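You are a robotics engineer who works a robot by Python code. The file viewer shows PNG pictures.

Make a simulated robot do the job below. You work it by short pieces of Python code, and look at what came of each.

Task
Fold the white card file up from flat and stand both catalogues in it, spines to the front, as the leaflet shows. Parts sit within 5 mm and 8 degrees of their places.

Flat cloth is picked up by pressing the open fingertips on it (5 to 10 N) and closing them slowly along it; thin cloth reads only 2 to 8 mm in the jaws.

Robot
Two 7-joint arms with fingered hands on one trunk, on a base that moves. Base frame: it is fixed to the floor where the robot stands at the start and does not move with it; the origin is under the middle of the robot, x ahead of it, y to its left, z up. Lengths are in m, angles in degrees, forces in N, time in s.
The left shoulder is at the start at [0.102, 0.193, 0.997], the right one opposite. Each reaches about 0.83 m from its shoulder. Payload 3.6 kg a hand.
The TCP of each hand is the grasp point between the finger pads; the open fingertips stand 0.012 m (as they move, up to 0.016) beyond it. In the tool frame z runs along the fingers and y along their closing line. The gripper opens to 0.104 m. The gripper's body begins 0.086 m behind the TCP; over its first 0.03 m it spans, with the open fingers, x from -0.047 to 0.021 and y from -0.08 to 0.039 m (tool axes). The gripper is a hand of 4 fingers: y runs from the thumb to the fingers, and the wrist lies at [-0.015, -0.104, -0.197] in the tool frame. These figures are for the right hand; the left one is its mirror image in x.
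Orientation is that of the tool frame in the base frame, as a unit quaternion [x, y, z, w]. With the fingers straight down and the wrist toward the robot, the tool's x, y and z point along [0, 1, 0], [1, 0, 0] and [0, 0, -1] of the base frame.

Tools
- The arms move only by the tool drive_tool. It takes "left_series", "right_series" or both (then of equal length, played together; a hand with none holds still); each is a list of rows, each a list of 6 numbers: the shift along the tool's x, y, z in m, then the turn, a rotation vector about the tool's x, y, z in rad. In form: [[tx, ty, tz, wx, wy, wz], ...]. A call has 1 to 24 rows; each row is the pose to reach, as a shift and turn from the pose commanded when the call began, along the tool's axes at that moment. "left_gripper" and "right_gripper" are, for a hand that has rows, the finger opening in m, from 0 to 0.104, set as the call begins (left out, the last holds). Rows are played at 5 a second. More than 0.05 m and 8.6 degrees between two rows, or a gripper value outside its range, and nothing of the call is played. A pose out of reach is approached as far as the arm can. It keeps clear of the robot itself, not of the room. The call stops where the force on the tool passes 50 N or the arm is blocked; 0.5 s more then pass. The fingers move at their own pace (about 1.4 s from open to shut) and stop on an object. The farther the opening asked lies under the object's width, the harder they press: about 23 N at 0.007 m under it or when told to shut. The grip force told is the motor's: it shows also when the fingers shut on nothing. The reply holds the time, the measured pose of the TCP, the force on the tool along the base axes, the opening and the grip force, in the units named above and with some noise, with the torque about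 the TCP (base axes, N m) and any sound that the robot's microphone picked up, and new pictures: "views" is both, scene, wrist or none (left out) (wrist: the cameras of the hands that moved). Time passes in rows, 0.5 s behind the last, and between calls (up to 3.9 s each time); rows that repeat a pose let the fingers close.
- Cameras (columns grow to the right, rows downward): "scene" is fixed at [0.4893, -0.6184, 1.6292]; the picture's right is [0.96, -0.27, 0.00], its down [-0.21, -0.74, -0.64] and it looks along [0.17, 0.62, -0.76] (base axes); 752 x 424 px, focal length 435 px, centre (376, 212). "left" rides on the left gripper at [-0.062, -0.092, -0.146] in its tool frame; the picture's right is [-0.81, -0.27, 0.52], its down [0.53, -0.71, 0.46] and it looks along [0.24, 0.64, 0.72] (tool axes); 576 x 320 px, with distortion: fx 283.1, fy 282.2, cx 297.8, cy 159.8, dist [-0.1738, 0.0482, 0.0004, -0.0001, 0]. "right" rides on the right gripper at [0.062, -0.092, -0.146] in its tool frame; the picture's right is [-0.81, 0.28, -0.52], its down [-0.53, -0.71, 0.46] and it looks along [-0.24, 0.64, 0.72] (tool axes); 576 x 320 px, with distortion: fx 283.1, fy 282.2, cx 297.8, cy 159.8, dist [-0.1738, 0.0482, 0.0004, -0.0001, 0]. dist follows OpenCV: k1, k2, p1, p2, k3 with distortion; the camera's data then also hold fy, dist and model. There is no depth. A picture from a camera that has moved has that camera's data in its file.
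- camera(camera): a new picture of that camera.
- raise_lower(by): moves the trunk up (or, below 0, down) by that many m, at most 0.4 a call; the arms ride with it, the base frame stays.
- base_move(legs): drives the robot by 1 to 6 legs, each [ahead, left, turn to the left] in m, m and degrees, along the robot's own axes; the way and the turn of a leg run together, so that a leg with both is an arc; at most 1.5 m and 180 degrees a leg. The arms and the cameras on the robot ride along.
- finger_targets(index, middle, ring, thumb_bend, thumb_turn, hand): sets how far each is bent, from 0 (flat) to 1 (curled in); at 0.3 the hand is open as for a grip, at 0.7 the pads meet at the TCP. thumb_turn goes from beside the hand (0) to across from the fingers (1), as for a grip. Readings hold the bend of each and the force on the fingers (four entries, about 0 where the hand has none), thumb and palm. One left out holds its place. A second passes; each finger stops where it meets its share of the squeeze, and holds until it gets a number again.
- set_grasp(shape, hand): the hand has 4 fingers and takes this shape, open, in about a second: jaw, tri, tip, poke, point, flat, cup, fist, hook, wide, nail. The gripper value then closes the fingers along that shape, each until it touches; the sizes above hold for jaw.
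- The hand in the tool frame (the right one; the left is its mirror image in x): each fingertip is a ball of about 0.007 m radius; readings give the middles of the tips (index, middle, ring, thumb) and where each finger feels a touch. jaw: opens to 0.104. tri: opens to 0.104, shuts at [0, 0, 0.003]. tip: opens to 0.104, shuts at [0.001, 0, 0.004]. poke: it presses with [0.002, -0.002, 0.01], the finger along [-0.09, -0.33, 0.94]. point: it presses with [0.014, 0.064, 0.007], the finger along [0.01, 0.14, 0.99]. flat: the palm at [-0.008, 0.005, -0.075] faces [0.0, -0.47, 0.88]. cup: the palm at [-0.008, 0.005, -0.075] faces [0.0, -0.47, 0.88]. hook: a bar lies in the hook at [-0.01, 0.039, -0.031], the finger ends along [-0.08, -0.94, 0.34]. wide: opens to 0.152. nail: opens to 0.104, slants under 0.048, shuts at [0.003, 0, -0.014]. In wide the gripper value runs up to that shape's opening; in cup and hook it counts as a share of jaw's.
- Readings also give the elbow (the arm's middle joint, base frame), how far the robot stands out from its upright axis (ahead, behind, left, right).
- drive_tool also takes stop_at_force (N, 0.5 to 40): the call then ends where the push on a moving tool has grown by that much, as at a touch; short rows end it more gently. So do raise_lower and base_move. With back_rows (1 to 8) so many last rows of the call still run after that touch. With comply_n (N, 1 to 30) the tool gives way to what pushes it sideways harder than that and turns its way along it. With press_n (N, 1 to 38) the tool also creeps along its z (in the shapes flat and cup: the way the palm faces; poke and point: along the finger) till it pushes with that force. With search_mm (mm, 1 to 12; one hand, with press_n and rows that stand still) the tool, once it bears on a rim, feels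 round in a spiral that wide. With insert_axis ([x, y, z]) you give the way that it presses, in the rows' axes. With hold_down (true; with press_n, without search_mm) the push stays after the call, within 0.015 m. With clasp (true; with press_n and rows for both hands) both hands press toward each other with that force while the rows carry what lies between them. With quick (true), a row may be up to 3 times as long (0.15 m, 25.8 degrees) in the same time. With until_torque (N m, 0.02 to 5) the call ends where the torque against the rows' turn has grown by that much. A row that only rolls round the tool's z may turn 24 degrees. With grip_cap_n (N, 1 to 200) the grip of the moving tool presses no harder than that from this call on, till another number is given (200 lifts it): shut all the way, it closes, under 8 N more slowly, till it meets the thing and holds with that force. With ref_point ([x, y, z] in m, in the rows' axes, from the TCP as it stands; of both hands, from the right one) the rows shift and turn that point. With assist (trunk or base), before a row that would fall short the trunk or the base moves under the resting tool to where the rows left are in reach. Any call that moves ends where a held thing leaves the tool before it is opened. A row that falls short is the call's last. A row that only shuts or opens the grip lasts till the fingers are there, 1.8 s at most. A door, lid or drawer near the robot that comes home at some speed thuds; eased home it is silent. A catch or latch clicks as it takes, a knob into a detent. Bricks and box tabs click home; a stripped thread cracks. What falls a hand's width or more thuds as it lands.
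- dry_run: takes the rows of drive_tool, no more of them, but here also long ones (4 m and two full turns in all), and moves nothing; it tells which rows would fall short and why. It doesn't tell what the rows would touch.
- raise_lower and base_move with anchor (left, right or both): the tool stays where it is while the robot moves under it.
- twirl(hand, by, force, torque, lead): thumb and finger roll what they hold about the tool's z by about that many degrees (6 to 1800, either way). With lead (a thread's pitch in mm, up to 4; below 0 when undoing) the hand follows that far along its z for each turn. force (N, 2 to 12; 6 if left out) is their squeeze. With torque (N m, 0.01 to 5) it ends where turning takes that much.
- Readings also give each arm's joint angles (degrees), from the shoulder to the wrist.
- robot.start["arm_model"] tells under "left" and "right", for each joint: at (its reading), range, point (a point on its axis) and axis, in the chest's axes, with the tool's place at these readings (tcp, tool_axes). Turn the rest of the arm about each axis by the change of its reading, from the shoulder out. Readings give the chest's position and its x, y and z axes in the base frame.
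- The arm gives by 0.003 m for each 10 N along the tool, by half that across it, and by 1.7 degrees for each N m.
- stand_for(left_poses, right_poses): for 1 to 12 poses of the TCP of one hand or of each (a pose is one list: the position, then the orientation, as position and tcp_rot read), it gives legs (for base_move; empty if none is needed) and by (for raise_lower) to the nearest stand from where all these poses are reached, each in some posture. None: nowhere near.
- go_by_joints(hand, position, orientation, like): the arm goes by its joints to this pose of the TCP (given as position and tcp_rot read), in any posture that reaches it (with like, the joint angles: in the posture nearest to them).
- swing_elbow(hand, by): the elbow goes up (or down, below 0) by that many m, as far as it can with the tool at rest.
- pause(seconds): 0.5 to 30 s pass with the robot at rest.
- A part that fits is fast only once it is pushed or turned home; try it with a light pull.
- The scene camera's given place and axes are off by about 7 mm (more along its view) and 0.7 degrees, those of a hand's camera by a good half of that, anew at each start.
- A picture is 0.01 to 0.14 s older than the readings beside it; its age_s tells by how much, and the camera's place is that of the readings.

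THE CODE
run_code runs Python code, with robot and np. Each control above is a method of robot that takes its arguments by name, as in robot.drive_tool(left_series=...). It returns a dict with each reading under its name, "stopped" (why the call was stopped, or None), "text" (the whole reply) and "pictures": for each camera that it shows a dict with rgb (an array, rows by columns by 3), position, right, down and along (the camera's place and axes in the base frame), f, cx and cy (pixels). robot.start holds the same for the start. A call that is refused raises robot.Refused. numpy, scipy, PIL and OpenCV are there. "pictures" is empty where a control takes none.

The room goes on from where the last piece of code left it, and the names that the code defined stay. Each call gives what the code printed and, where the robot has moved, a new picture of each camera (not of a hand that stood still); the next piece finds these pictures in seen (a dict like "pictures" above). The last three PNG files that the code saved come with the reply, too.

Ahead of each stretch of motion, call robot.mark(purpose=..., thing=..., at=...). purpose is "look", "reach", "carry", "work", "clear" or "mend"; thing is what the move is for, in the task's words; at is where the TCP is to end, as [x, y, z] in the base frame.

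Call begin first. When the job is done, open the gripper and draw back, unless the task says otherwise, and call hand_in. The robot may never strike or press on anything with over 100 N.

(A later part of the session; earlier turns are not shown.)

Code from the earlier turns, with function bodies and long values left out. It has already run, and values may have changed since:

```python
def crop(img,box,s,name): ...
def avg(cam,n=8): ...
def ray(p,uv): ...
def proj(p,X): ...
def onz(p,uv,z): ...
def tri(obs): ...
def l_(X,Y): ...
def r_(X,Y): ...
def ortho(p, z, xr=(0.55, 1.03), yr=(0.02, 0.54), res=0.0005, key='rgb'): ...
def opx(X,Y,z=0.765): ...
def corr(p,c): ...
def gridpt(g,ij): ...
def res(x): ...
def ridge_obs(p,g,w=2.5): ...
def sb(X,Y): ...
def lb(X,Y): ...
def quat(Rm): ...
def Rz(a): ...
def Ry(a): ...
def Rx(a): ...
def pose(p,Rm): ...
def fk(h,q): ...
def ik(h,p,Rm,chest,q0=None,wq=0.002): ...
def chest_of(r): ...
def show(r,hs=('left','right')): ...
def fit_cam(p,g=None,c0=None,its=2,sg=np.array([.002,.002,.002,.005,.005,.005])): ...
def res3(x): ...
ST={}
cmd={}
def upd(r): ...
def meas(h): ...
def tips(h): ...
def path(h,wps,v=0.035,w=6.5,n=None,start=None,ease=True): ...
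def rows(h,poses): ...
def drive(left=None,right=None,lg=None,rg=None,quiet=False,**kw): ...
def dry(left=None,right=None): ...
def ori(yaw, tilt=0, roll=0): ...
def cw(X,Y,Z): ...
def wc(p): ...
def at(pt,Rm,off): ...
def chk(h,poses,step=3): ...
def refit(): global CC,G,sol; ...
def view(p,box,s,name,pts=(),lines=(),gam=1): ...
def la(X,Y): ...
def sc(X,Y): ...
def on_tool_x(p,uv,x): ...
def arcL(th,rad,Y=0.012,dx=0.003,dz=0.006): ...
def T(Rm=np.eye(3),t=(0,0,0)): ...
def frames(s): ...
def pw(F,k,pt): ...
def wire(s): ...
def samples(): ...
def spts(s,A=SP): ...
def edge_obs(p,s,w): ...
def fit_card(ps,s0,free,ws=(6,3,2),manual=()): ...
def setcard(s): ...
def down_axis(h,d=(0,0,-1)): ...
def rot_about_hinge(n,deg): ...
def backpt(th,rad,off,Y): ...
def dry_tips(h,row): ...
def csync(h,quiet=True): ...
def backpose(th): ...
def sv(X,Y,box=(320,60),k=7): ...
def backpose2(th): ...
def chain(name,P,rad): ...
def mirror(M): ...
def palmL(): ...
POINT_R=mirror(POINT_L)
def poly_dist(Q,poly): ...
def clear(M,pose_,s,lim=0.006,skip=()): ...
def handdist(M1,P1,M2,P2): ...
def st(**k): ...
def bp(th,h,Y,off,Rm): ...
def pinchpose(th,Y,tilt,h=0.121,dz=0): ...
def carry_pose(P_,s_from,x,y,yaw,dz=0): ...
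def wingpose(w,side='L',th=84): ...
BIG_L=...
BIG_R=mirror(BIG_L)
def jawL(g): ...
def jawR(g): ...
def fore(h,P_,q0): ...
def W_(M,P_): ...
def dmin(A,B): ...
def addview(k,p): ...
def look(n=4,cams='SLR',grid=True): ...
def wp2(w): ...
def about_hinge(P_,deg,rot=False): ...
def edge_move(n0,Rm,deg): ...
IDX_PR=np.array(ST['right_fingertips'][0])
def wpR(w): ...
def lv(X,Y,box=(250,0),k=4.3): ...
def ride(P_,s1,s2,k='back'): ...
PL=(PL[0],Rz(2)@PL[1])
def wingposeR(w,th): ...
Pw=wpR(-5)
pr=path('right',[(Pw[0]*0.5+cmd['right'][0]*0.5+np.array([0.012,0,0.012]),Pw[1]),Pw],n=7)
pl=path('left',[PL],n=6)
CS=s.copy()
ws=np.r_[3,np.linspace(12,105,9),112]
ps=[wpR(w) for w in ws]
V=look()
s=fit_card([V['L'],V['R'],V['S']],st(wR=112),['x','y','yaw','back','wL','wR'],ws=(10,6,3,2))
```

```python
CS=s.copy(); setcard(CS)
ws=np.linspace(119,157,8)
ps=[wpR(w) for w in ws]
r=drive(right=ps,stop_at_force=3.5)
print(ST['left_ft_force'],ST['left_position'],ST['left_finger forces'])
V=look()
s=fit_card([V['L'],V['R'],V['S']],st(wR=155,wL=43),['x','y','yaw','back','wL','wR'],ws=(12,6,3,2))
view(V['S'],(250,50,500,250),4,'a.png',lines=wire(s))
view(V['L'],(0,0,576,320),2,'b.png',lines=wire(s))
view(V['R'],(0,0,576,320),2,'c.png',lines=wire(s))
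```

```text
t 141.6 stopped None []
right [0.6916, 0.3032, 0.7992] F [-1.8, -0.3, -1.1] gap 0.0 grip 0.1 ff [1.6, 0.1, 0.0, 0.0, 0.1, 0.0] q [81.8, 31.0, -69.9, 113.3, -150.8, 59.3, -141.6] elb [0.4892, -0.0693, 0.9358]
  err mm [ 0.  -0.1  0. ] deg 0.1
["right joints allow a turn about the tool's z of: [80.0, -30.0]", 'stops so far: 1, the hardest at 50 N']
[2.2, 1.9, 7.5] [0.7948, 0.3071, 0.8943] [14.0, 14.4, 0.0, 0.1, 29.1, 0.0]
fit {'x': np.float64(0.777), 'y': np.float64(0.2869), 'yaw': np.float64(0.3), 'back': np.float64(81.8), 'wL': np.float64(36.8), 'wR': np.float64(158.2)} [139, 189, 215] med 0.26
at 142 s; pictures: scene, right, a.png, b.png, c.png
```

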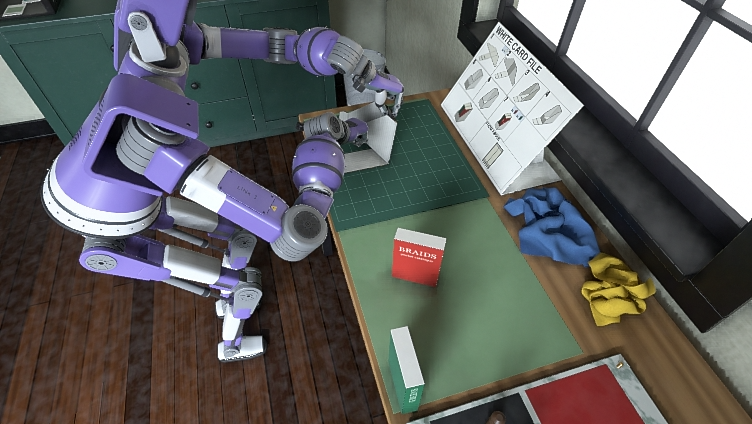

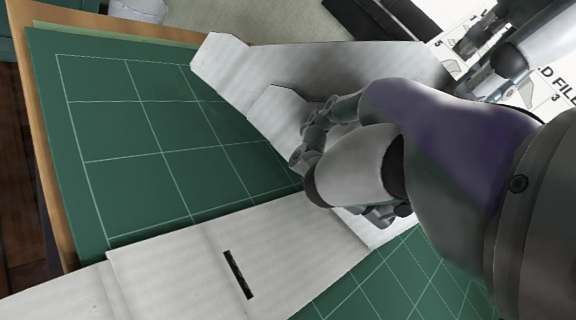

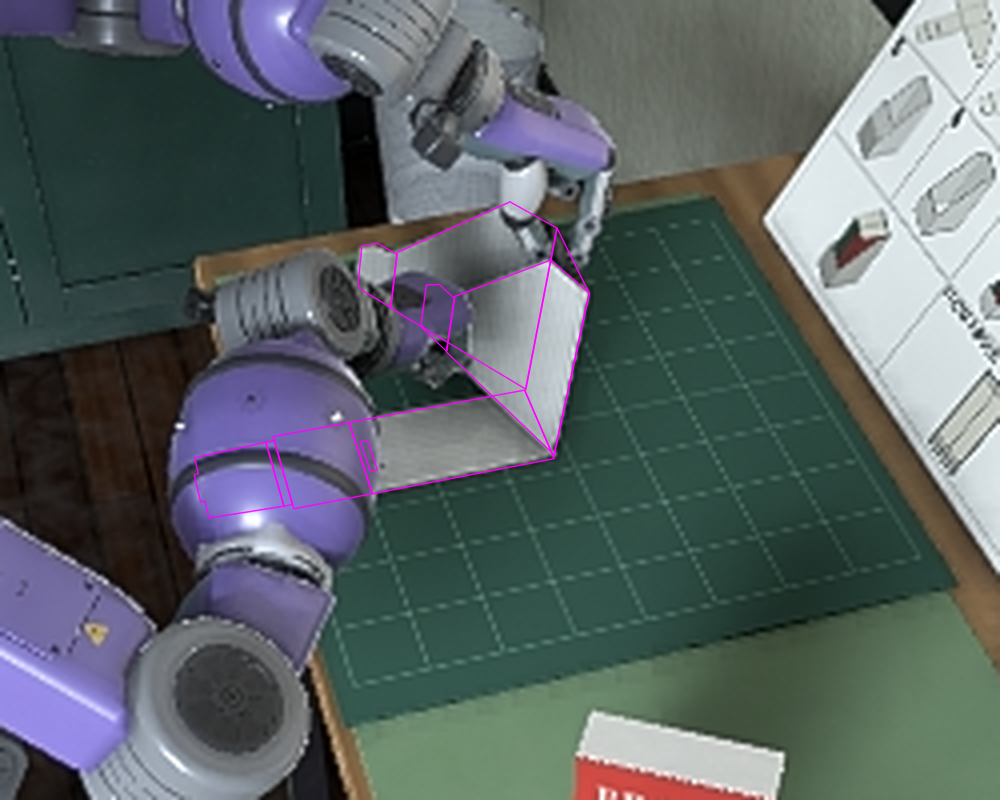

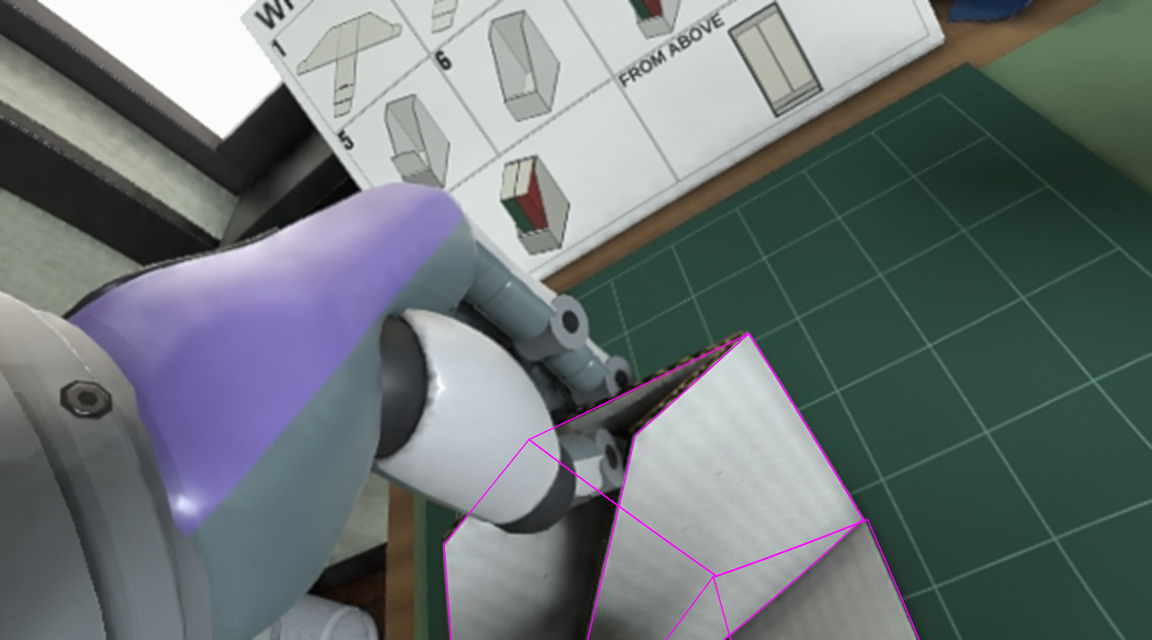

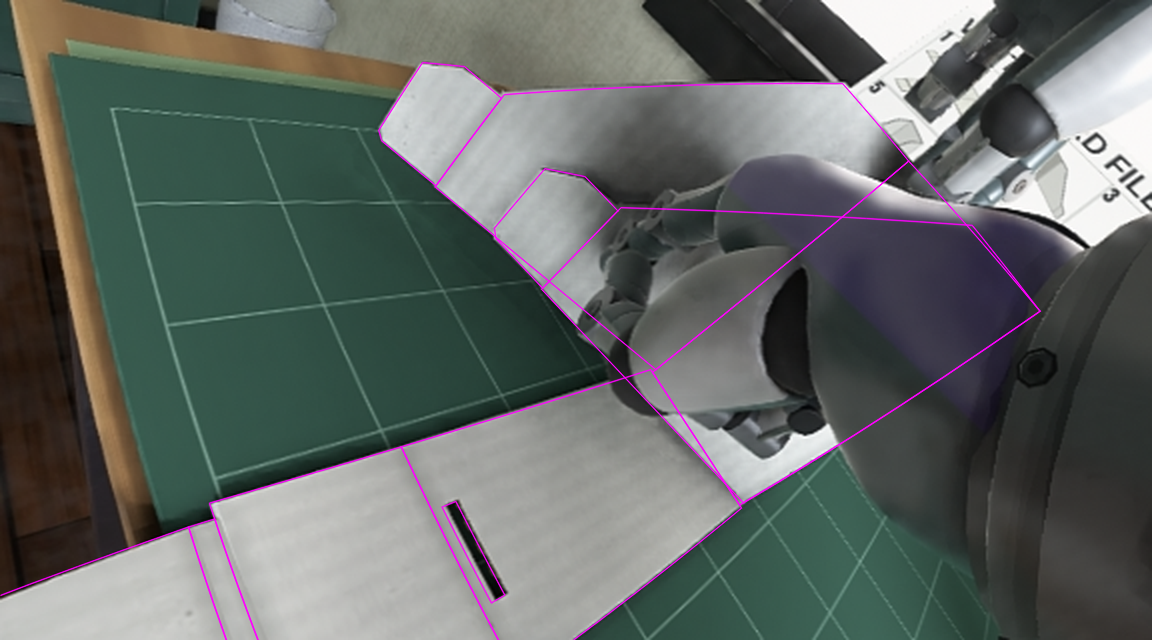

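```python
CS=s.copy(); setcard(CS)
ws=[152,143,132,120,108,97,87,79,74]
ps=[wpR(w) for w in ws]
robot.mark(purpose='clear',thing='right side of the white card file',at=[float(v) for v in ps[-1][0]])
r=drive(right=ps)
print(ST['left_ft_force'],ST['left_position'],ST['left_finger forces'])
V=look()
s=fit_card([V['L'],V['R'],V['S']],st(wR=88,wL=78),['x','y','yaw','back','wL','wR','eL','eR'],ws=(14,8,4,2))
view(V['S'],(250,50,500,250),4,'a.png',lines=wire(s))
view(V['L'],(0,0,576,320),2,'b.png',lines=wire(s))
view(V['R'],(0,0,576,320),2,'c.png',lines=wire(s))
```

```text
t 144.0 stopped None []
right [0.6401, 0.1527, 0.8304] F [0.0, -0.7, 0.0] gap 0.0 grip 0.1 ff [0.0, 0.0, 0.0, 0.1, 0.1, 0.0] q [89.6, 55.7, -68.1, 125.5, -120.4, 63.4, -157.4] elb [0.44, -0.1733, 1.0125]
  err mm [-0.5 -1.3  1.2] deg 0.3
["right joints allow a turn about the tool's z of: [140.0, -10.0]", 'stops so far: 1, the hardest at 50 N']
[0.8, 1.6, 7.1] [0.7942, 0.3057, 0.8943] [10.4, 14.8, 0.1, 0.0, 25.5, 0.0]
fit {'x': np.float64(0.777), 'y': np.float64(0.2876), 'yaw': np.float64(1.5), 'back': np.float64(81.6), 'wL': np.float64(65.1), 'wR': np.float64(80.2), 'eL': np.float64(-1.2), 'eR': np.float64(26.4)} [22, 222, 223] med 0.23
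at 144 s; pictures: scene, right, a.png, b.png, c.png
```

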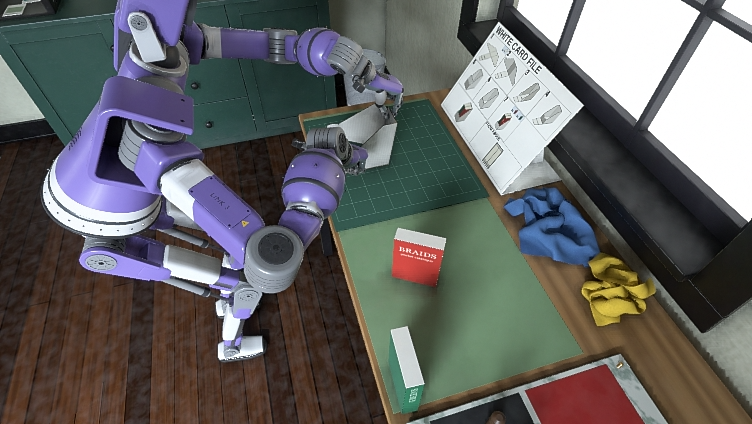

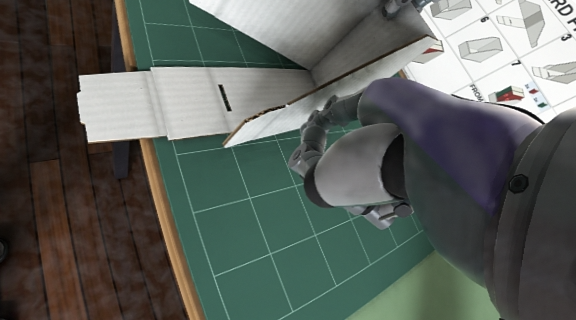

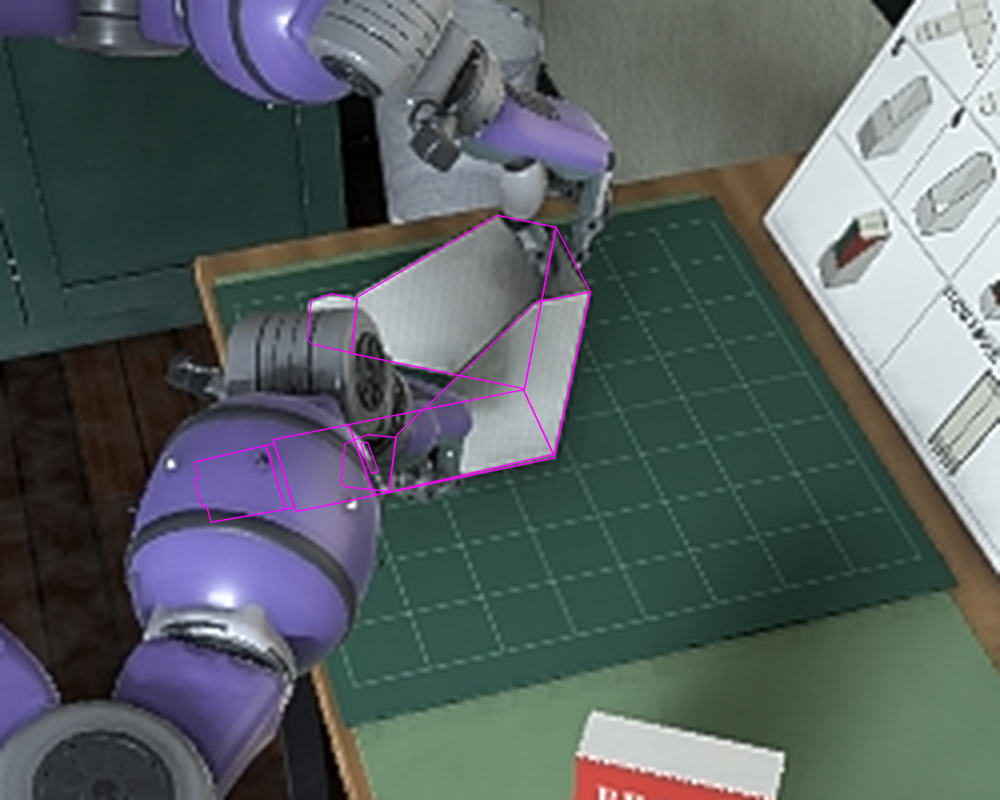

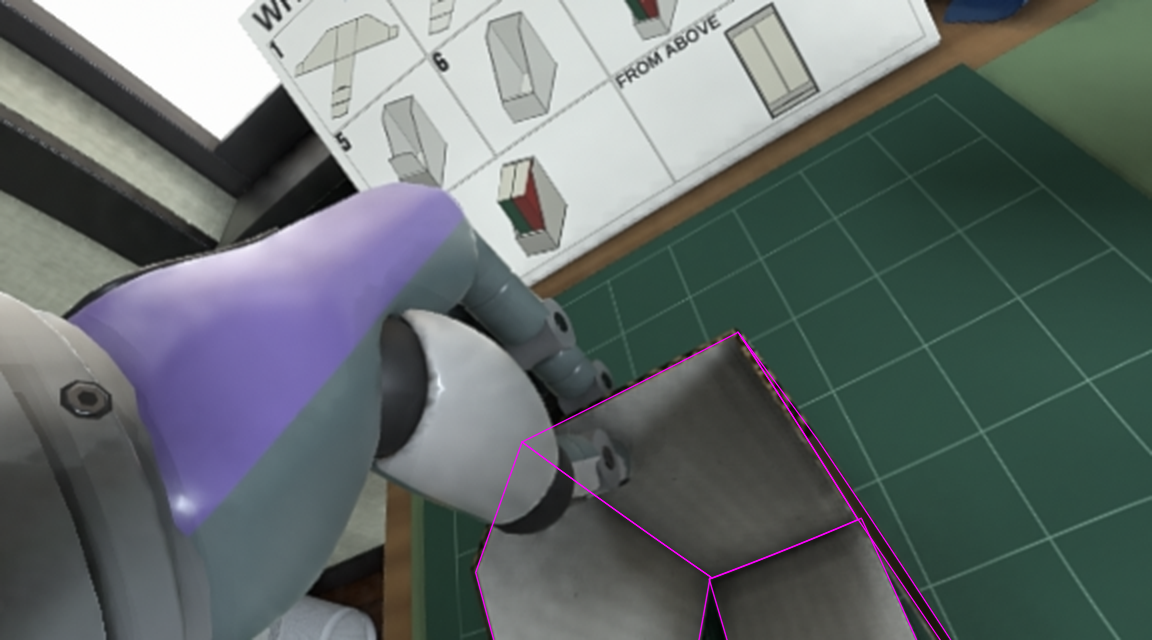

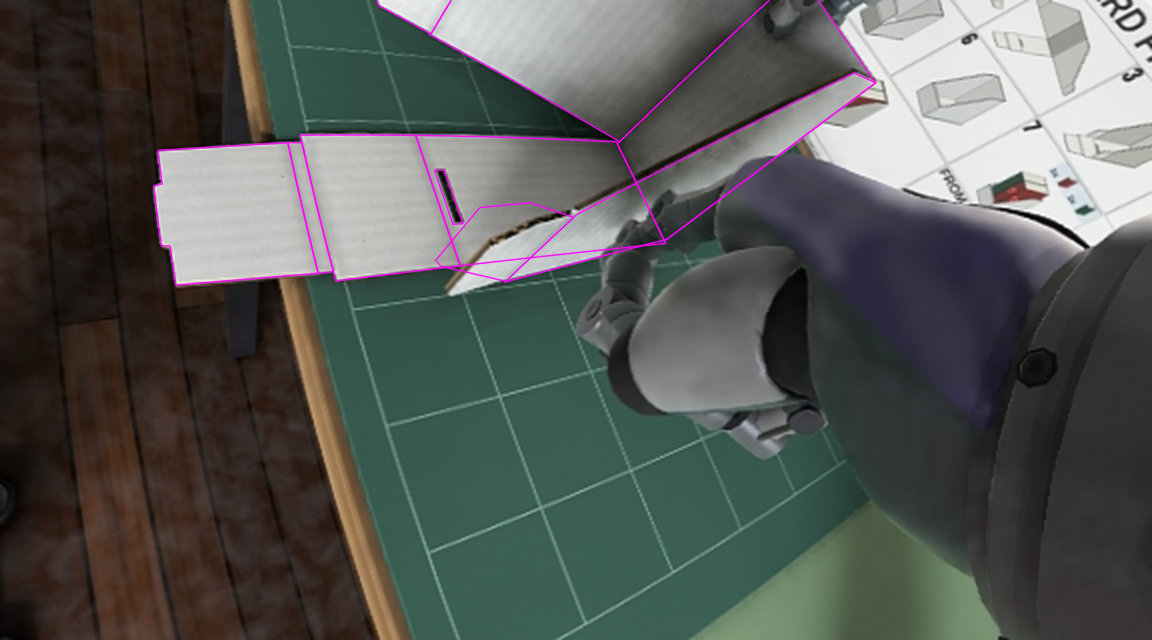

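```python
s[7]=0; s[6]=0
s=fit_card([V['L'],V['R'],V['S']],s,['x','y','yaw','back','wL','wR'],ws=(4,2))
CS=s.copy(); setcard(CS)
r=robot.camera(camera='left'); print([k for k in r]); print(r['text'][:600])
```

```text
fit {'x': np.float64(0.777), 'y': np.float64(0.2876), 'yaw': np.float64(1.5), 'back': np.float64(81.6), 'wL': np.float64(65.0), 'wR': np.float64(80.2)} [24, 238, 224] med 0.24
['stopped', 'text', 'taken', 'pictures']
taken
at 144 s; pictures: none, as the robot has not moved
```

```python
ws=[82,93,105,116,125,130]
ps=[wpR(w) for w in ws]
robot.mark(purpose='work',thing='right side of the white card file (hold the fold to set it)',at=[float(v) for v in ps[-1][0]])
r=drive(right=ps)
for i in range(3):
    r=upd(robot.pause(seconds=1.5)); print(r['time_s'],r['right_finger forces'],r['right_ft_force'],r.get('right_ft_torque'),r['left_ft_force'],r.get('left_ft_torque'))
```

```text
t 145.6 stopped None []
right [0.6537, 0.2652, 0.8081] F [0.2, -0.9, -0.2] gap 0.0958 grip 0.0 ff [0.4, 0.0, 0.0, 0.0, 0.1, 0.0] q [82.6, 40.2, -69.6, 121.8, -140.9, 58.5, -148.3] elb [0.4707, -0.1107, 0.957]
  err mm [-2.3  3.2 -1. ] deg 0.5
["right joints allow a turn about the tool's z of: [100.0, -20.0]", 'stops so far: 1, the hardest at 50 N']
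147.1 [0.4, 0.0, 0.0, 0.0, 0.0, 0.1] [-0.9, -0.9, 0.5] [0.02, -0.04, 0.02] [1.0, 2.5, 7.5] [0.05, 0.02, -0.02]
148.7 [0.5, 0.1, 0.0, 0.1, 0.1, 0.0] [0.6, -1.3, 0.0] [0.01, -0.01, 0.02] [-0.1, 0.7, 6.0] [-0.02, 0.01, -0.12]
150.2 [0.5, 0.0, 0.0, 0.1, 0.0, 0.1] [0.3, -1.3, -0.7] [-0.01, 0.03, -0.04] [-0.3, -0.8, 6.3] [-0.02, 0.03, -0.08]
at 150 s; pictures: scene, right
```

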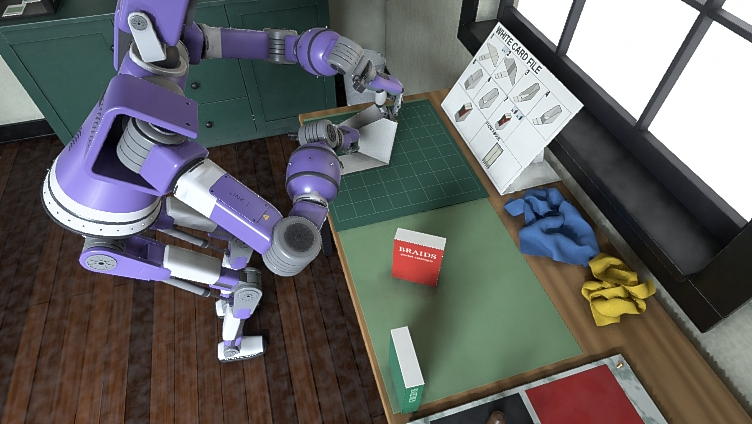

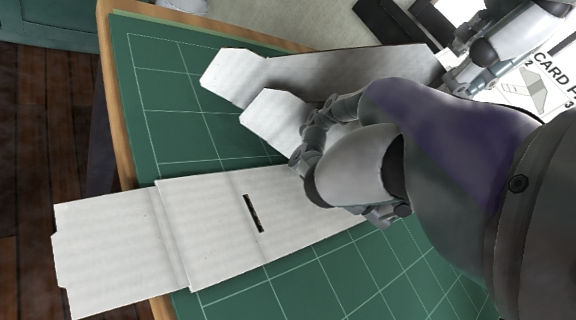

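```python
V1=look()
s1=fit_card([V1['L'],V1['R'],V1['S']],st(wR=130),['x','y','yaw','back','wL','wR'],ws=(10,5,2))
ws=[124,113,101,90,81,76]
ps=[wpR(w) for w in ws]
robot.mark(purpose='clear',thing='right side of the white card file',at=[float(v) for v in ps[-1][0]])
r=drive(right=ps)
V=look()
s=fit_card([V['L'],V['R'],V['S']],st(wR=85),['x','y','yaw','back','wL','wR'],ws=(14,8,4,2))
view(V['S'],(250,50,500,250),4,'a.png',lines=wire(s))
view(V['L'],(0,0,576,320),2,'b.png',lines=wire(s))
view(V['R'],(0,0,576,320),2,'c.png',lines=wire(s))
```

```text
fit {'x': np.float64(0.7764), 'y': np.float64(0.2862), 'yaw': np.float64(2.3), 'back': np.float64(81.3), 'wL': np.float64(64.4), 'wR': np.float64(132.0)} [143, 204, 193] med 0.28
t 151.8 stopped None []
right [0.6426, 0.156, 0.8272] F [0.1, -0.4, -0.3] gap 0.0 grip 0.0 ff [0.0, 0.0, 0.0, 0.0, 0.0, 0.0] q [88.9, 55.5, -67.8, 124.6, -119.7, 62.3, -159.4] elb [0.4415, -0.1743, 1.0104]
  err mm [ 0.2  0.4 -1.8] deg 0.4
["right joints allow a turn about the tool's z of: [140.0, -10.0]", 'stops so far: 1, the hardest at 50 N']
fit {'x': np.float64(0.776), 'y': np.float64(0.2868), 'yaw': np.float64(2.9), 'back': np.float64(80.9), 'wL': np.float64(65.1), 'wR': np.float64(80.2)} [25, 239, 219] med 0.24
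at 152 s; pictures: scene, right, a.png, b.png, c.png
```

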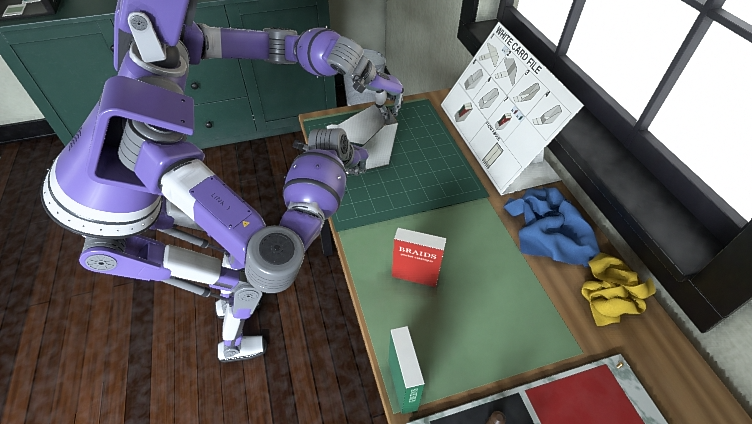

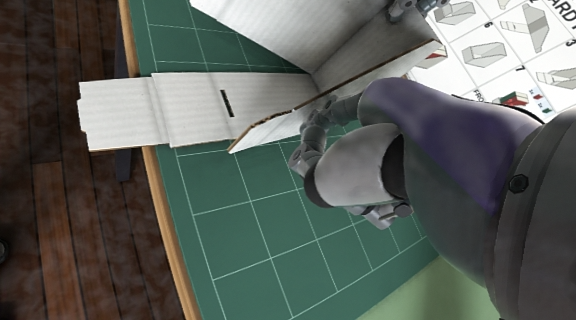

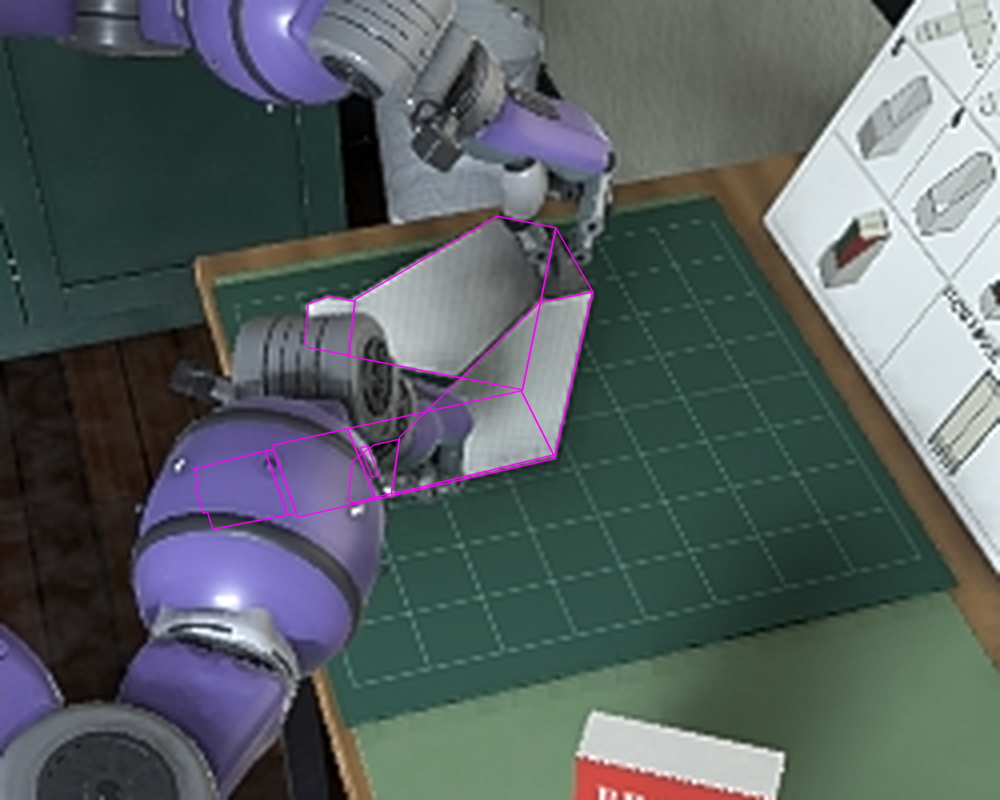

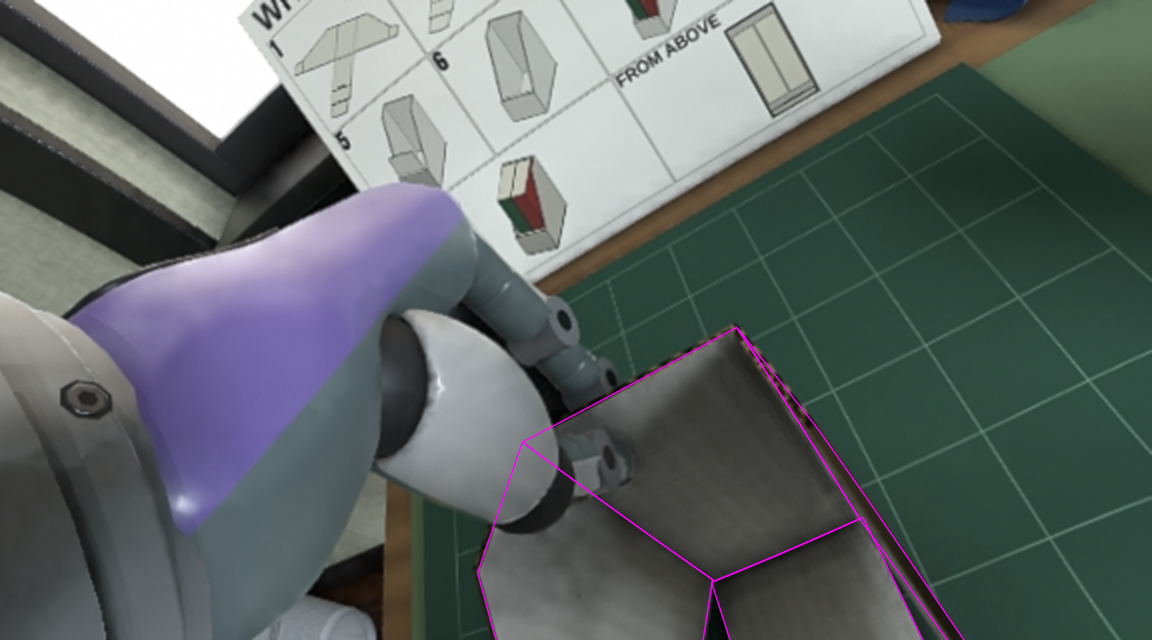

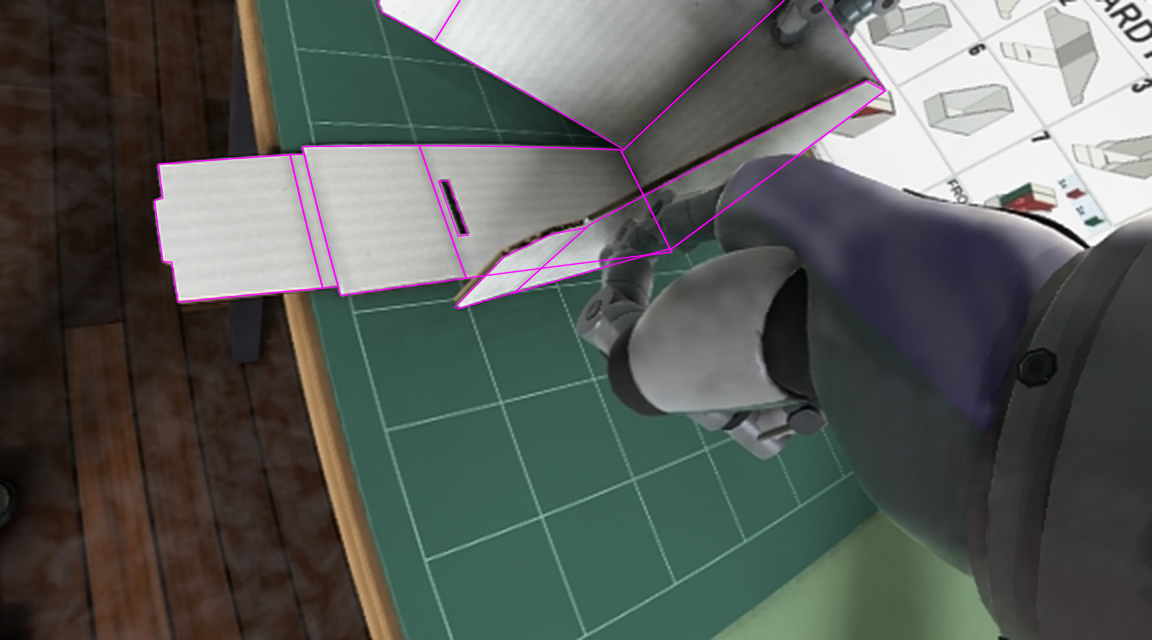

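```python
CS=s.copy(); setcard(CS)
def earpose(side,w,e,r=0.024,h=0.032,yaw=40,tilt=0,off=0.0075,roll=0):
    sg=1 if side=='L' else -1
    s_=st(**{'w'+side:w,'e'+side:e}); F=frames(s_)
    c=pw(F,'e'+side,(h,sg*r,-off))
    return at(c,ori(yaw+CS[2],tilt,roll),IDX_PR),s_
print(np.round(wc(tips('right')[0]),4), cmd['right'][0])
for w,e,yw in[(76,0,42),(90,0,42),(105,0,42),(118,0,42),(108,30,42),(105,60,35),(100,90,25),(95,120,15),(92,135,10)]:
    P_,s_=earpose('R',w,e,yaw=yw)
    print(w,e,np.round(P_[0],3),np.round(wc(P_[0]+P_[1]@IDX_PR),4),clear(POINT_R,P_,s_,0.008),handdist(BIG_L,cmd['left'],BIG_R,P_))
    chk('right',[P_])
```

```text
[-0.1036 -0.0695  0.0614] [0.64244461 0.15558682 0.82898044]
76 0 [0.604 0.143 0.821] [-0.1424 -0.0817  0.0559] {'idx2-eR': 2.4, 'idx1-eR': 5.2} 145
right 0 [0.604 0.143 0.821] [  84.   63.  -68.  134. -127.   59. -153.] 0.0 elb [ 0.41 -0.2   1.02] wr [0.54 0.06 1.02]
90 0 [0.595 0.18  0.822] [-0.1487 -0.0443  0.0569] {'idx2-eR': 2.8, 'idx1-eR': 6.4} 127
right 0 [0.595 0.18  0.822] [  84.   56.  -68.  136. -132.   65. -147.] 0.0 elb [ 0.43 -0.17  1.  ] wr [0.53 0.1  1.02]
105 0 [0.597 0.221 0.821] [-0.1454 -0.0037  0.0564] {'idx2-eR': 2.9, 'idx1-eR': 7.4} 106
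right 0 [0.597 0.221 0.821] [  85.   47.  -70.  134. -136.   71. -143.] 0.0 elb [ 0.46 -0.14  0.98] wr [0.53 0.14 1.02]
118 0 [0.606 0.255 0.819] [-0.1342  0.0297  0.0546] {'idx2-eR': 2.8, 'idx1-eR': 8.0} 84
right 0 [0.606 0.255 0.819] [  90.   40.  -76.  130. -137.   71. -138.] 0.0 elb [ 0.49 -0.11  0.98] wr [0.54 0.17 1.02]
108 30 [0.601 0.241 0.82 ] [-0.14    0.0167  0.0555] {'idx2-eR': 2.4} 94
right 0 [0.601 0.241 0.82 ] [  88.   43.  -73.  132. -137.   71. -140.] 0.0 elb [ 0.48 -0.12  0.98] wr [0.54 0.16 1.02]
105 60 [0.6   0.248 0.819] [-0.1339  0.0185  0.0546] {'idx2-eR': 1.6, 'idx1-eR': 7.3} 95
right 0 [0.6   0.248 0.819] [  87.   40.  -74.  132. -142.   77. -131.] 0.0 elb [ 0.48 -0.11  0.97] wr [0.53 0.17 1.02]
100 90 [0.6   0.249 0.818] [-0.1262  0.011   0.0533] {'idx2-eR': 0.9, 'idx1-eR': 6.0} 95
right 0 [0.6   0.249 0.818] [  86.   37.  -74.  133. -148.   85. -121.] 0.0 elb [ 0.49 -0.1   0.96] wr [0.52 0.19 1.02]
95 120 [0.604 0.246 0.817] [-0.117  -0.0014  0.0519] {'idx2-eR': 0.0, 'idx1-eR': 3.8} 93
right 0 [0.604 0.246 0.817] [  85.   34.  -74.  133. -153.   93. -112.] 0.0 elb [ 0.49 -0.08  0.95] wr [0.51 0.2  1.01]
92 135 [0.606 0.242 0.816] [-0.1127 -0.0104  0.0512] {'idx2-eR': -0.3, 'idx1-eR': 2.5} 93
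right 0 [0.606 0.242 0.816] [  84.   33.  -74.  133. -154.   97. -108.] 0.0 elb [ 0.49 -0.08  0.95] wr [0.51 0.2  1.01]
at 152 s; pictures: none, as the robot has not moved
```

```python
wps=[earpose('R',w,0,yaw=42)[0] for w in(75,88,98,108,118)]
ps=path('right',wps,n=9)
robot.mark(purpose='work',thing='right ear of the white card file (fold it in)',at=[float(v) for v in ps[-1][0]])
r=drive(right=ps)
V=look()
best=None
for w0,e0 in((118,0),(113,25),(108,45),(104,60)):
    s=fit_card([V['L'],V['R'],V['S']],st(wR=w0,eR=e0),['x','y','yaw','back','wL','wR','eR'],ws=(8,4,2))
view(V['R'],(100,40,420,240),3.5,'c.png',lines=wire(s))
```

```text
t 154.0 stopped None []
right [0.6059, 0.2533, 0.8189] F [0.3, 0.5, 0.1] gap 0.0 grip 0.1 ff [0.3, 0.1, 0.0, 0.1, 0.0, 0.0] q [86.8, 39.4, -72.0, 129.5, -137.6, 73.1, -140.6] elb [0.4807, -0.1076, 0.9665]
  err mm [-0.2 -1.3 -0.5] deg 0.1
["right joints allow a turn about the tool's z of: [100.0, -20.0]", 'stops so far: 1, the hardest at 50 N']
fit {'x': np.float64(0.776), 'y': np.float64(0.2858), 'yaw': np.float64(3.4), 'back': np.float64(81.1), 'wL': np.float64(64.3), 'wR': np.float64(119.3), 'eR': np.float64(1.0)} [149, 195, 214] med 0.2
fit {'x': np.float64(0.776), 'y': np.float64(0.2858), 'yaw': np.float64(3.4), 'back': np.float64(81.1), 'wL': np.float64(64.2), 'wR': np.float64(116.3), 'eR': np.float64(20.5)} [134, 198, 217] med 0.21
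fit {'x': np.float64(0.776), 'y': np.float64(0.2858), 'yaw': np.float64(3.4), 'back': np.float64(81.1), 'wL': np.float64(64.3), 'wR': np.float64(119.3), 'eR': np.float64(1.0)} [150, 197, 214] med 0.2
fit {'x': np.float64(0.776), 'y': np.float64(0.2859), 'yaw': np.float64(3.5), 'back': np.float64(81.2), 'wL': np.float64(64.2), 'wR': np.float64(80.2), 'eR': np.float64(182.8)} [86, 191, 260] med 0.23
at 154 s; pictures: scene, right, c.png
```

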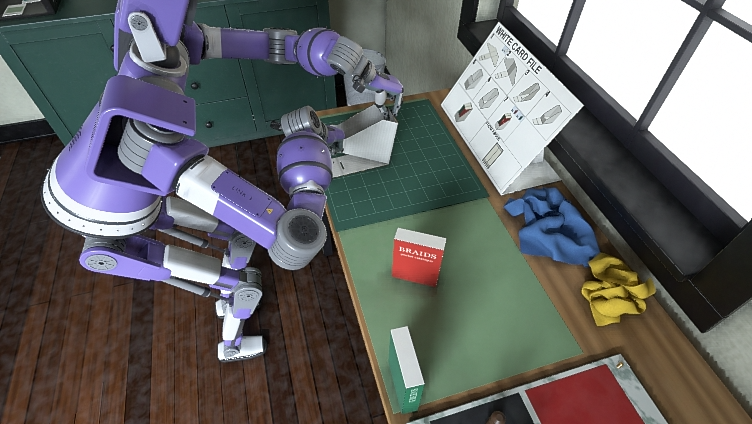

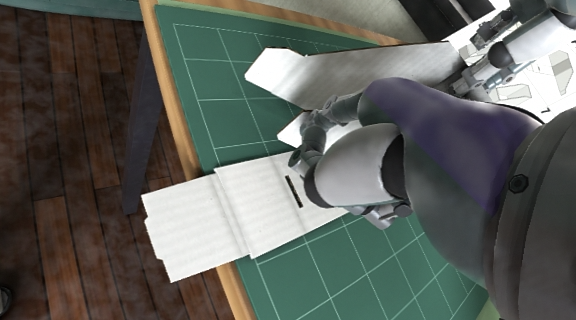

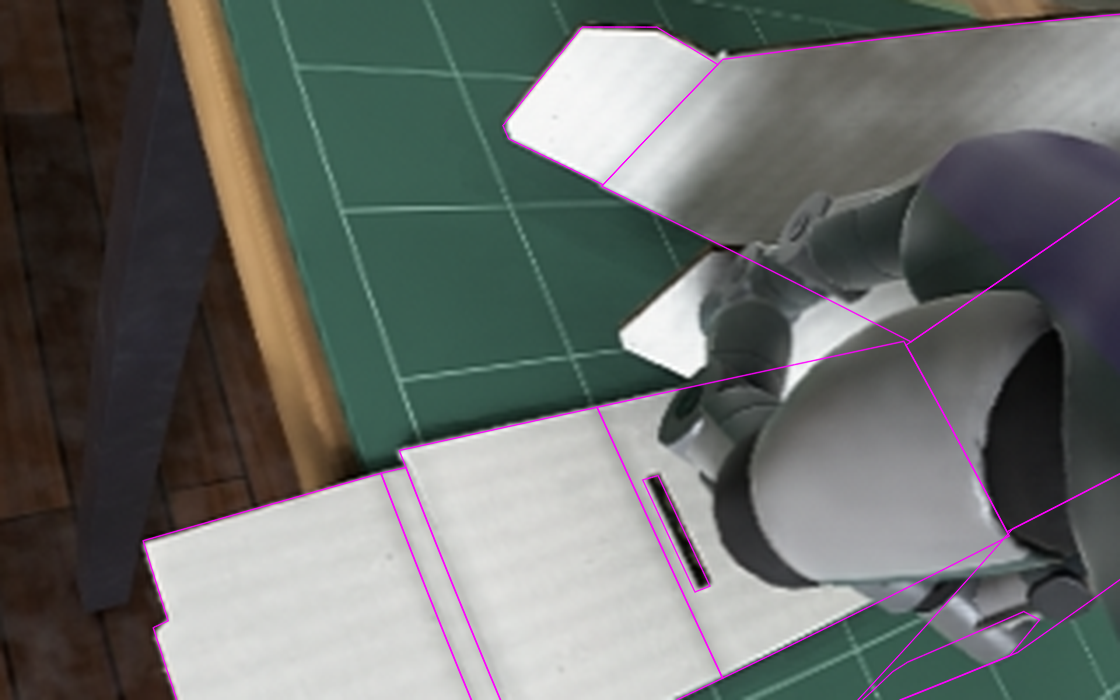

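```python
s=fit_card([V['L'],V['R'],V['S']],st(wR=119,eR=0),['x','y','yaw','back','wL','wR','eR'],ws=(4,2))
CS=s.copy(); CS[5]=80.2; CS[7]=0; setcard(CS)
def triL(g): return [m for m in jawL(g) if not m[0].startswith('ring')]+chain('ring',[(.029,.031,-.061),(.029,.03,-.032),(.027,.002,-.036),(.025,-.006,-.058)],[.008,.008,.0075,.007])
def wingpinch(side,s_,d=0.098,depth=0.014,tilt=0,roll=0):
    sg=1 if side=='L' else -1; F=frames(s_)
    h=0.1448-(d-0.041)-depth*1.414
    c=pw(F,'w'+side,(h,sg*d,0)); n=F['w'+side][:3,2]; n=n if n[1]<0 else -n
    Rm=ori(np.degrees(np.arctan2(n[1],n[0])),tilt+np.degrees(-np.arcsin(n[2])),roll)
    return at(c,Rm,[0,-0.002,0.003])
for bk in(75,81):
    s_=st(back=bk); PW=wingpinch('R',s_)
    print(np.round(PW[0],3),clear(triL(0.03),PW,s_,0.008)); chk('left',[PW])
    C0=CS.copy(); CS=s_.copy()
    for e,yw in[(-20,42),(0,42),(45,40),(90,30),(120,22),(135,18)]:
        P_,t_=earpose('R',80,e,yaw=yw)
        print(e,clear(POINT_R,P_,t_,0.006),handdist(triL(0),PW,POINT_R,P_),handdist(BIG_L,PW,BIG_R,P_),clear(triL(0),PW,t_,0.008,skip=('wR',)))
    CS=C0
```

```text
fit {'x': np.float64(0.776), 'y': np.float64(0.2858), 'yaw': np.float64(3.4), 'back': np.float64(81.1), 'wL': np.float64(64.3), 'wR': np.float64(119.3), 'eR': np.float64(1.1)} [149, 196, 215] med 0.21
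[0.704 0.226 0.859] {'ring2-wR': -1.1, 'ring1-wR': 2.4}
left 0 [0.704 0.226 0.859] [ 92.  22. -58.  94.  72. -77. -17.] 0.0 elb [0.53 0.55 0.98] wr [0.7  0.32 1.06]
-20 {'idx2-eR': 0.6, 'idx1-eR': 2.9} 45 149 {}
0 {'idx2-eR': 2.6, 'idx1-eR': 5.5} 45 144 {}
45 {'idx2-eR': 2.7} 39 125 {}
90 {'idx2-eR': 1.4} 35 100 {}
120 {'idx2-eR': 0.3} 31 85 {}
135 {'idx2-eR': -0.3, 'idx1-eR': 5.0} 26 79 {}
[0.695 0.225 0.851] {'ring2-wR': -4.2, 'ring1-wR': 1.0}
left 0 [0.695 0.225 0.851] [ 92.  24. -61.  96.  73. -73. -16.] 0.0 elb [0.53 0.56 0.98] wr [0.69 0.33 1.05]
-20 {'idx2-eR': 1.3, 'idx1-eR': 3.5} 44 151 {}
0 {'idx2-eR': 2.5, 'idx1-eR': 5.6} 44 146 {}
45 {'idx2-eR': 2.8} 39 127 {}
90 {'idx2-eR': 1.6} 35 101 {}
120 {'idx2-eR': 0.5, 'idx1-eR': 5.1} 29 86 {}
135 {'idx2-eR': -0.1, 'idx1-eR': 3.4} 23 79 {}
at 154 s; pictures: none, as the robot has not moved
```

```python
PW=wingpinch('R',st(back=77),roll=10)
for bk in(74,77,81):
    print(clear(triL(0.0),wingpinch('R',st(back=bk),roll=10),st(back=bk),0.008))
wps=[earpose('R',w,0,yaw=42)[0] for w in(108,96,84,75)]
wps[-1]=(wps[-1][0]+[0,0,0.006],wps[-1][1])
pr=path('right',wps,n=6)
robot.mark(purpose='clear',thing='right ear of the white card file',at=[float(v) for v in pr[-1][0]])
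r=drive(right=pr,quiet=True)
csync('left',False)
P0=cmd['left']
PH=(PW[0]+np.array([-0.012,0,0.040]),PW[1])
up=(P0[0]+np.array([0.004,0,0.034]),P0[1])
mid=(np.array([0.745,0.262,0.940]),ori(-35,0,5))
pl=[(P0[0]+[0,0,0.002],P0[1])]*2+path('left',[up,mid,PH],n=16,start=(P0[0]+[0,0,0.002],P0[1]))
for i,p in enumerate(pl):
    print(i,np.round(p[0],3),clear(triL(0.036),p,st(back=81),0.006),clear(triL(0.036),p,st(back=75),0.006),handdist(BIG_L,p,BIG_R,cmd['right']))
chk('left',pl,4)
```

```text
{'th2-wR': -3.0, 'mid2-wR': 1.0, 'idx2-wR': 1.0, 'ring2-wR': 6.1, 'ring1-wR': 7.7}
{'th2-wR': -3.0, 'mid2-wR': 1.0, 'idx2-wR': 1.0, 'ring2-wR': 4.1, 'ring1-wR': 6.1}
{'th2-wR': -3.0, 'mid2-wR': 1.0, 'idx2-wR': 1.0, 'ring2-wR': 1.5, 'ring1-wR': 4.1}
left cmd-meas mm [-0.2 -0.4 -3.6] deg [ 0.41  0.32 -0.13]
0 [0.793 0.306 0.891] {} {'mid2-back': 1.5, 'idx2-back': 2.2, 'mid2-wL': 2.9} 146
1 [0.793 0.306 0.891] {} {'mid2-back': 1.5, 'idx2-back': 2.2, 'mid2-wL': 2.9} 146
2 [0.796 0.306 0.917] {} {'mid2-back': 4.8, 'idx2-back': 5.8, 'mid2-wL': 5.9} 157
3 [0.797 0.306 0.926] {} {} 159
4 [0.793 0.303 0.93 ] {} {} 158
5 [0.788 0.298 0.933] {} {} 154
6 [0.779 0.29  0.936] {} {} 149
7 [0.769 0.282 0.938] {} {} 143
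8 [0.759 0.273 0.939] {} {} 139
9 [0.749 0.265 0.94 ] {} {} 137
10 [0.74  0.258 0.94 ] {} {} 137
11 [0.732 0.252 0.937] {} {} 139
12 [0.723 0.247 0.932] {} {} 141
13 [0.715 0.242 0.926] {} {} 143
14 [0.708 0.237 0.919] {} {} 146
15 [0.701 0.233 0.911] {} {} 148
16 [0.694 0.229 0.903] {} {} 149
17 [0.688 0.226 0.896] {} {} 149
left 0 [0.793 0.306 0.891] [ 98.  23. -63.  98.  32. -94.  66.] 0.0 elb [0.54 0.55 1.  ] wr [0.68 0.31 1.08]
left 4 [0.793 0.303 0.93 ] [102.  24. -61.  99.  38. -93.  57.] 0.0 elb [0.55 0.56 1.02] wr [0.68 0.32 1.12]
left 8 [0.759 0.273 0.939] [103.  25. -61. 103.  48. -87.  38.] 0.0 elb [0.55 0.56 1.03] wr [0.66 0.32 1.14]
left 12 [0.723 0.247 0.932] [102.  26. -61. 106.  59. -80.  16.] 0.0 elb [0.54 0.57 1.02] wr [0.65 0.32 1.13]
left 16 [0.694 0.229 0.903] [ 99.  27. -63. 107.  67. -75.  -4.] 0.0 elb [0.54 0.57 1.01] wr [0.65 0.32 1.1 ]
left 17 [0.688 0.226 0.896] [ 99.  26. -64. 107.  68. -74.  -8.] 0.0 elb [0.54 0.57 1.01] wr [0.65 0.32 1.1 ]
at 156 s; pictures: scene, right
```

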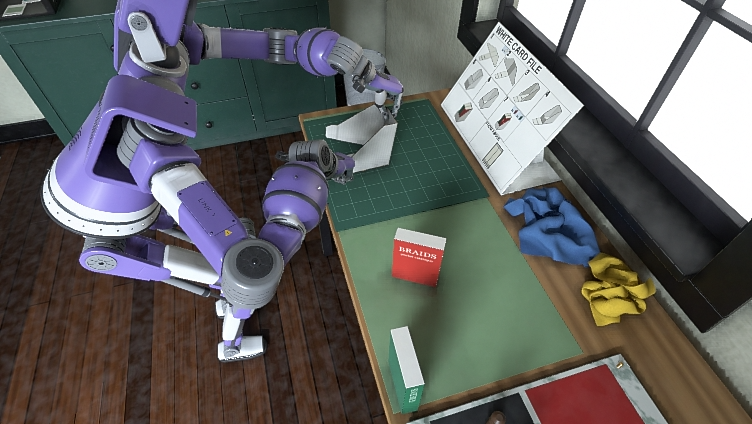

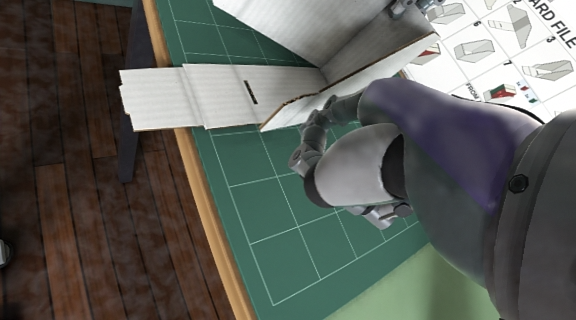

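```python
P1=(P0[0]+[0,0,0.003],P0[1])
pl=[P1]*3+[(P0[0]+[0.002,0,0.014],P0[1])]+path('left',[up,mid,PH],n=15,start=(P0[0]+[0.002,0,0.014],P0[1]))
robot.mark(purpose='reach',thing='right side of the white card file (hold it while its ear is folded)',at=[float(v) for v in PW[0]])
r=drive(left=pl,lg=0.036)
V=look()
s=fit_card([V['L'],V['R'],V['S']],st(back=77),['x','y','yaw','back','wL','wR'],ws=(12,6,3,2))
view(V['S'],(250,50,500,250),4,'a.png',lines=wire(s))
view(V['L'],(0,0,576,320),2,'b.png',lines=wire(s))
view(V['R'],(0,0,576,320),2,'c.png',lines=wire(s))
```

```text
t 159.7 stopped None []
left [0.6896, 0.2263, 0.8967] F [0.1, 0.2, -0.7] gap 0.0348 grip 0.0 ff [0.1, 0.1, 0.0, 0.1, 0.1, 0.1] q [99.1, 26.5, -64.3, 106.5, 67.9, -73.9, -8.1] elb [0.5371, 0.5701, 1.0099]
  err mm [1.1 0.8 0.5] deg 0.3
["left joints allow a turn about the tool's z of: [160.0, -160.0]", 'stops so far: 1, the hardest at 50 N']
fit {'x': np.float64(0.7764), 'y': np.float64(0.2862), 'yaw': np.float64(4.4), 'back': np.float64(81.9), 'wL': np.float64(63.6), 'wR': np.float64(81.1)} [148, 187, 281] med 0.36
at 160 s; pictures: scene, left, a.png, b.png, c.png
```

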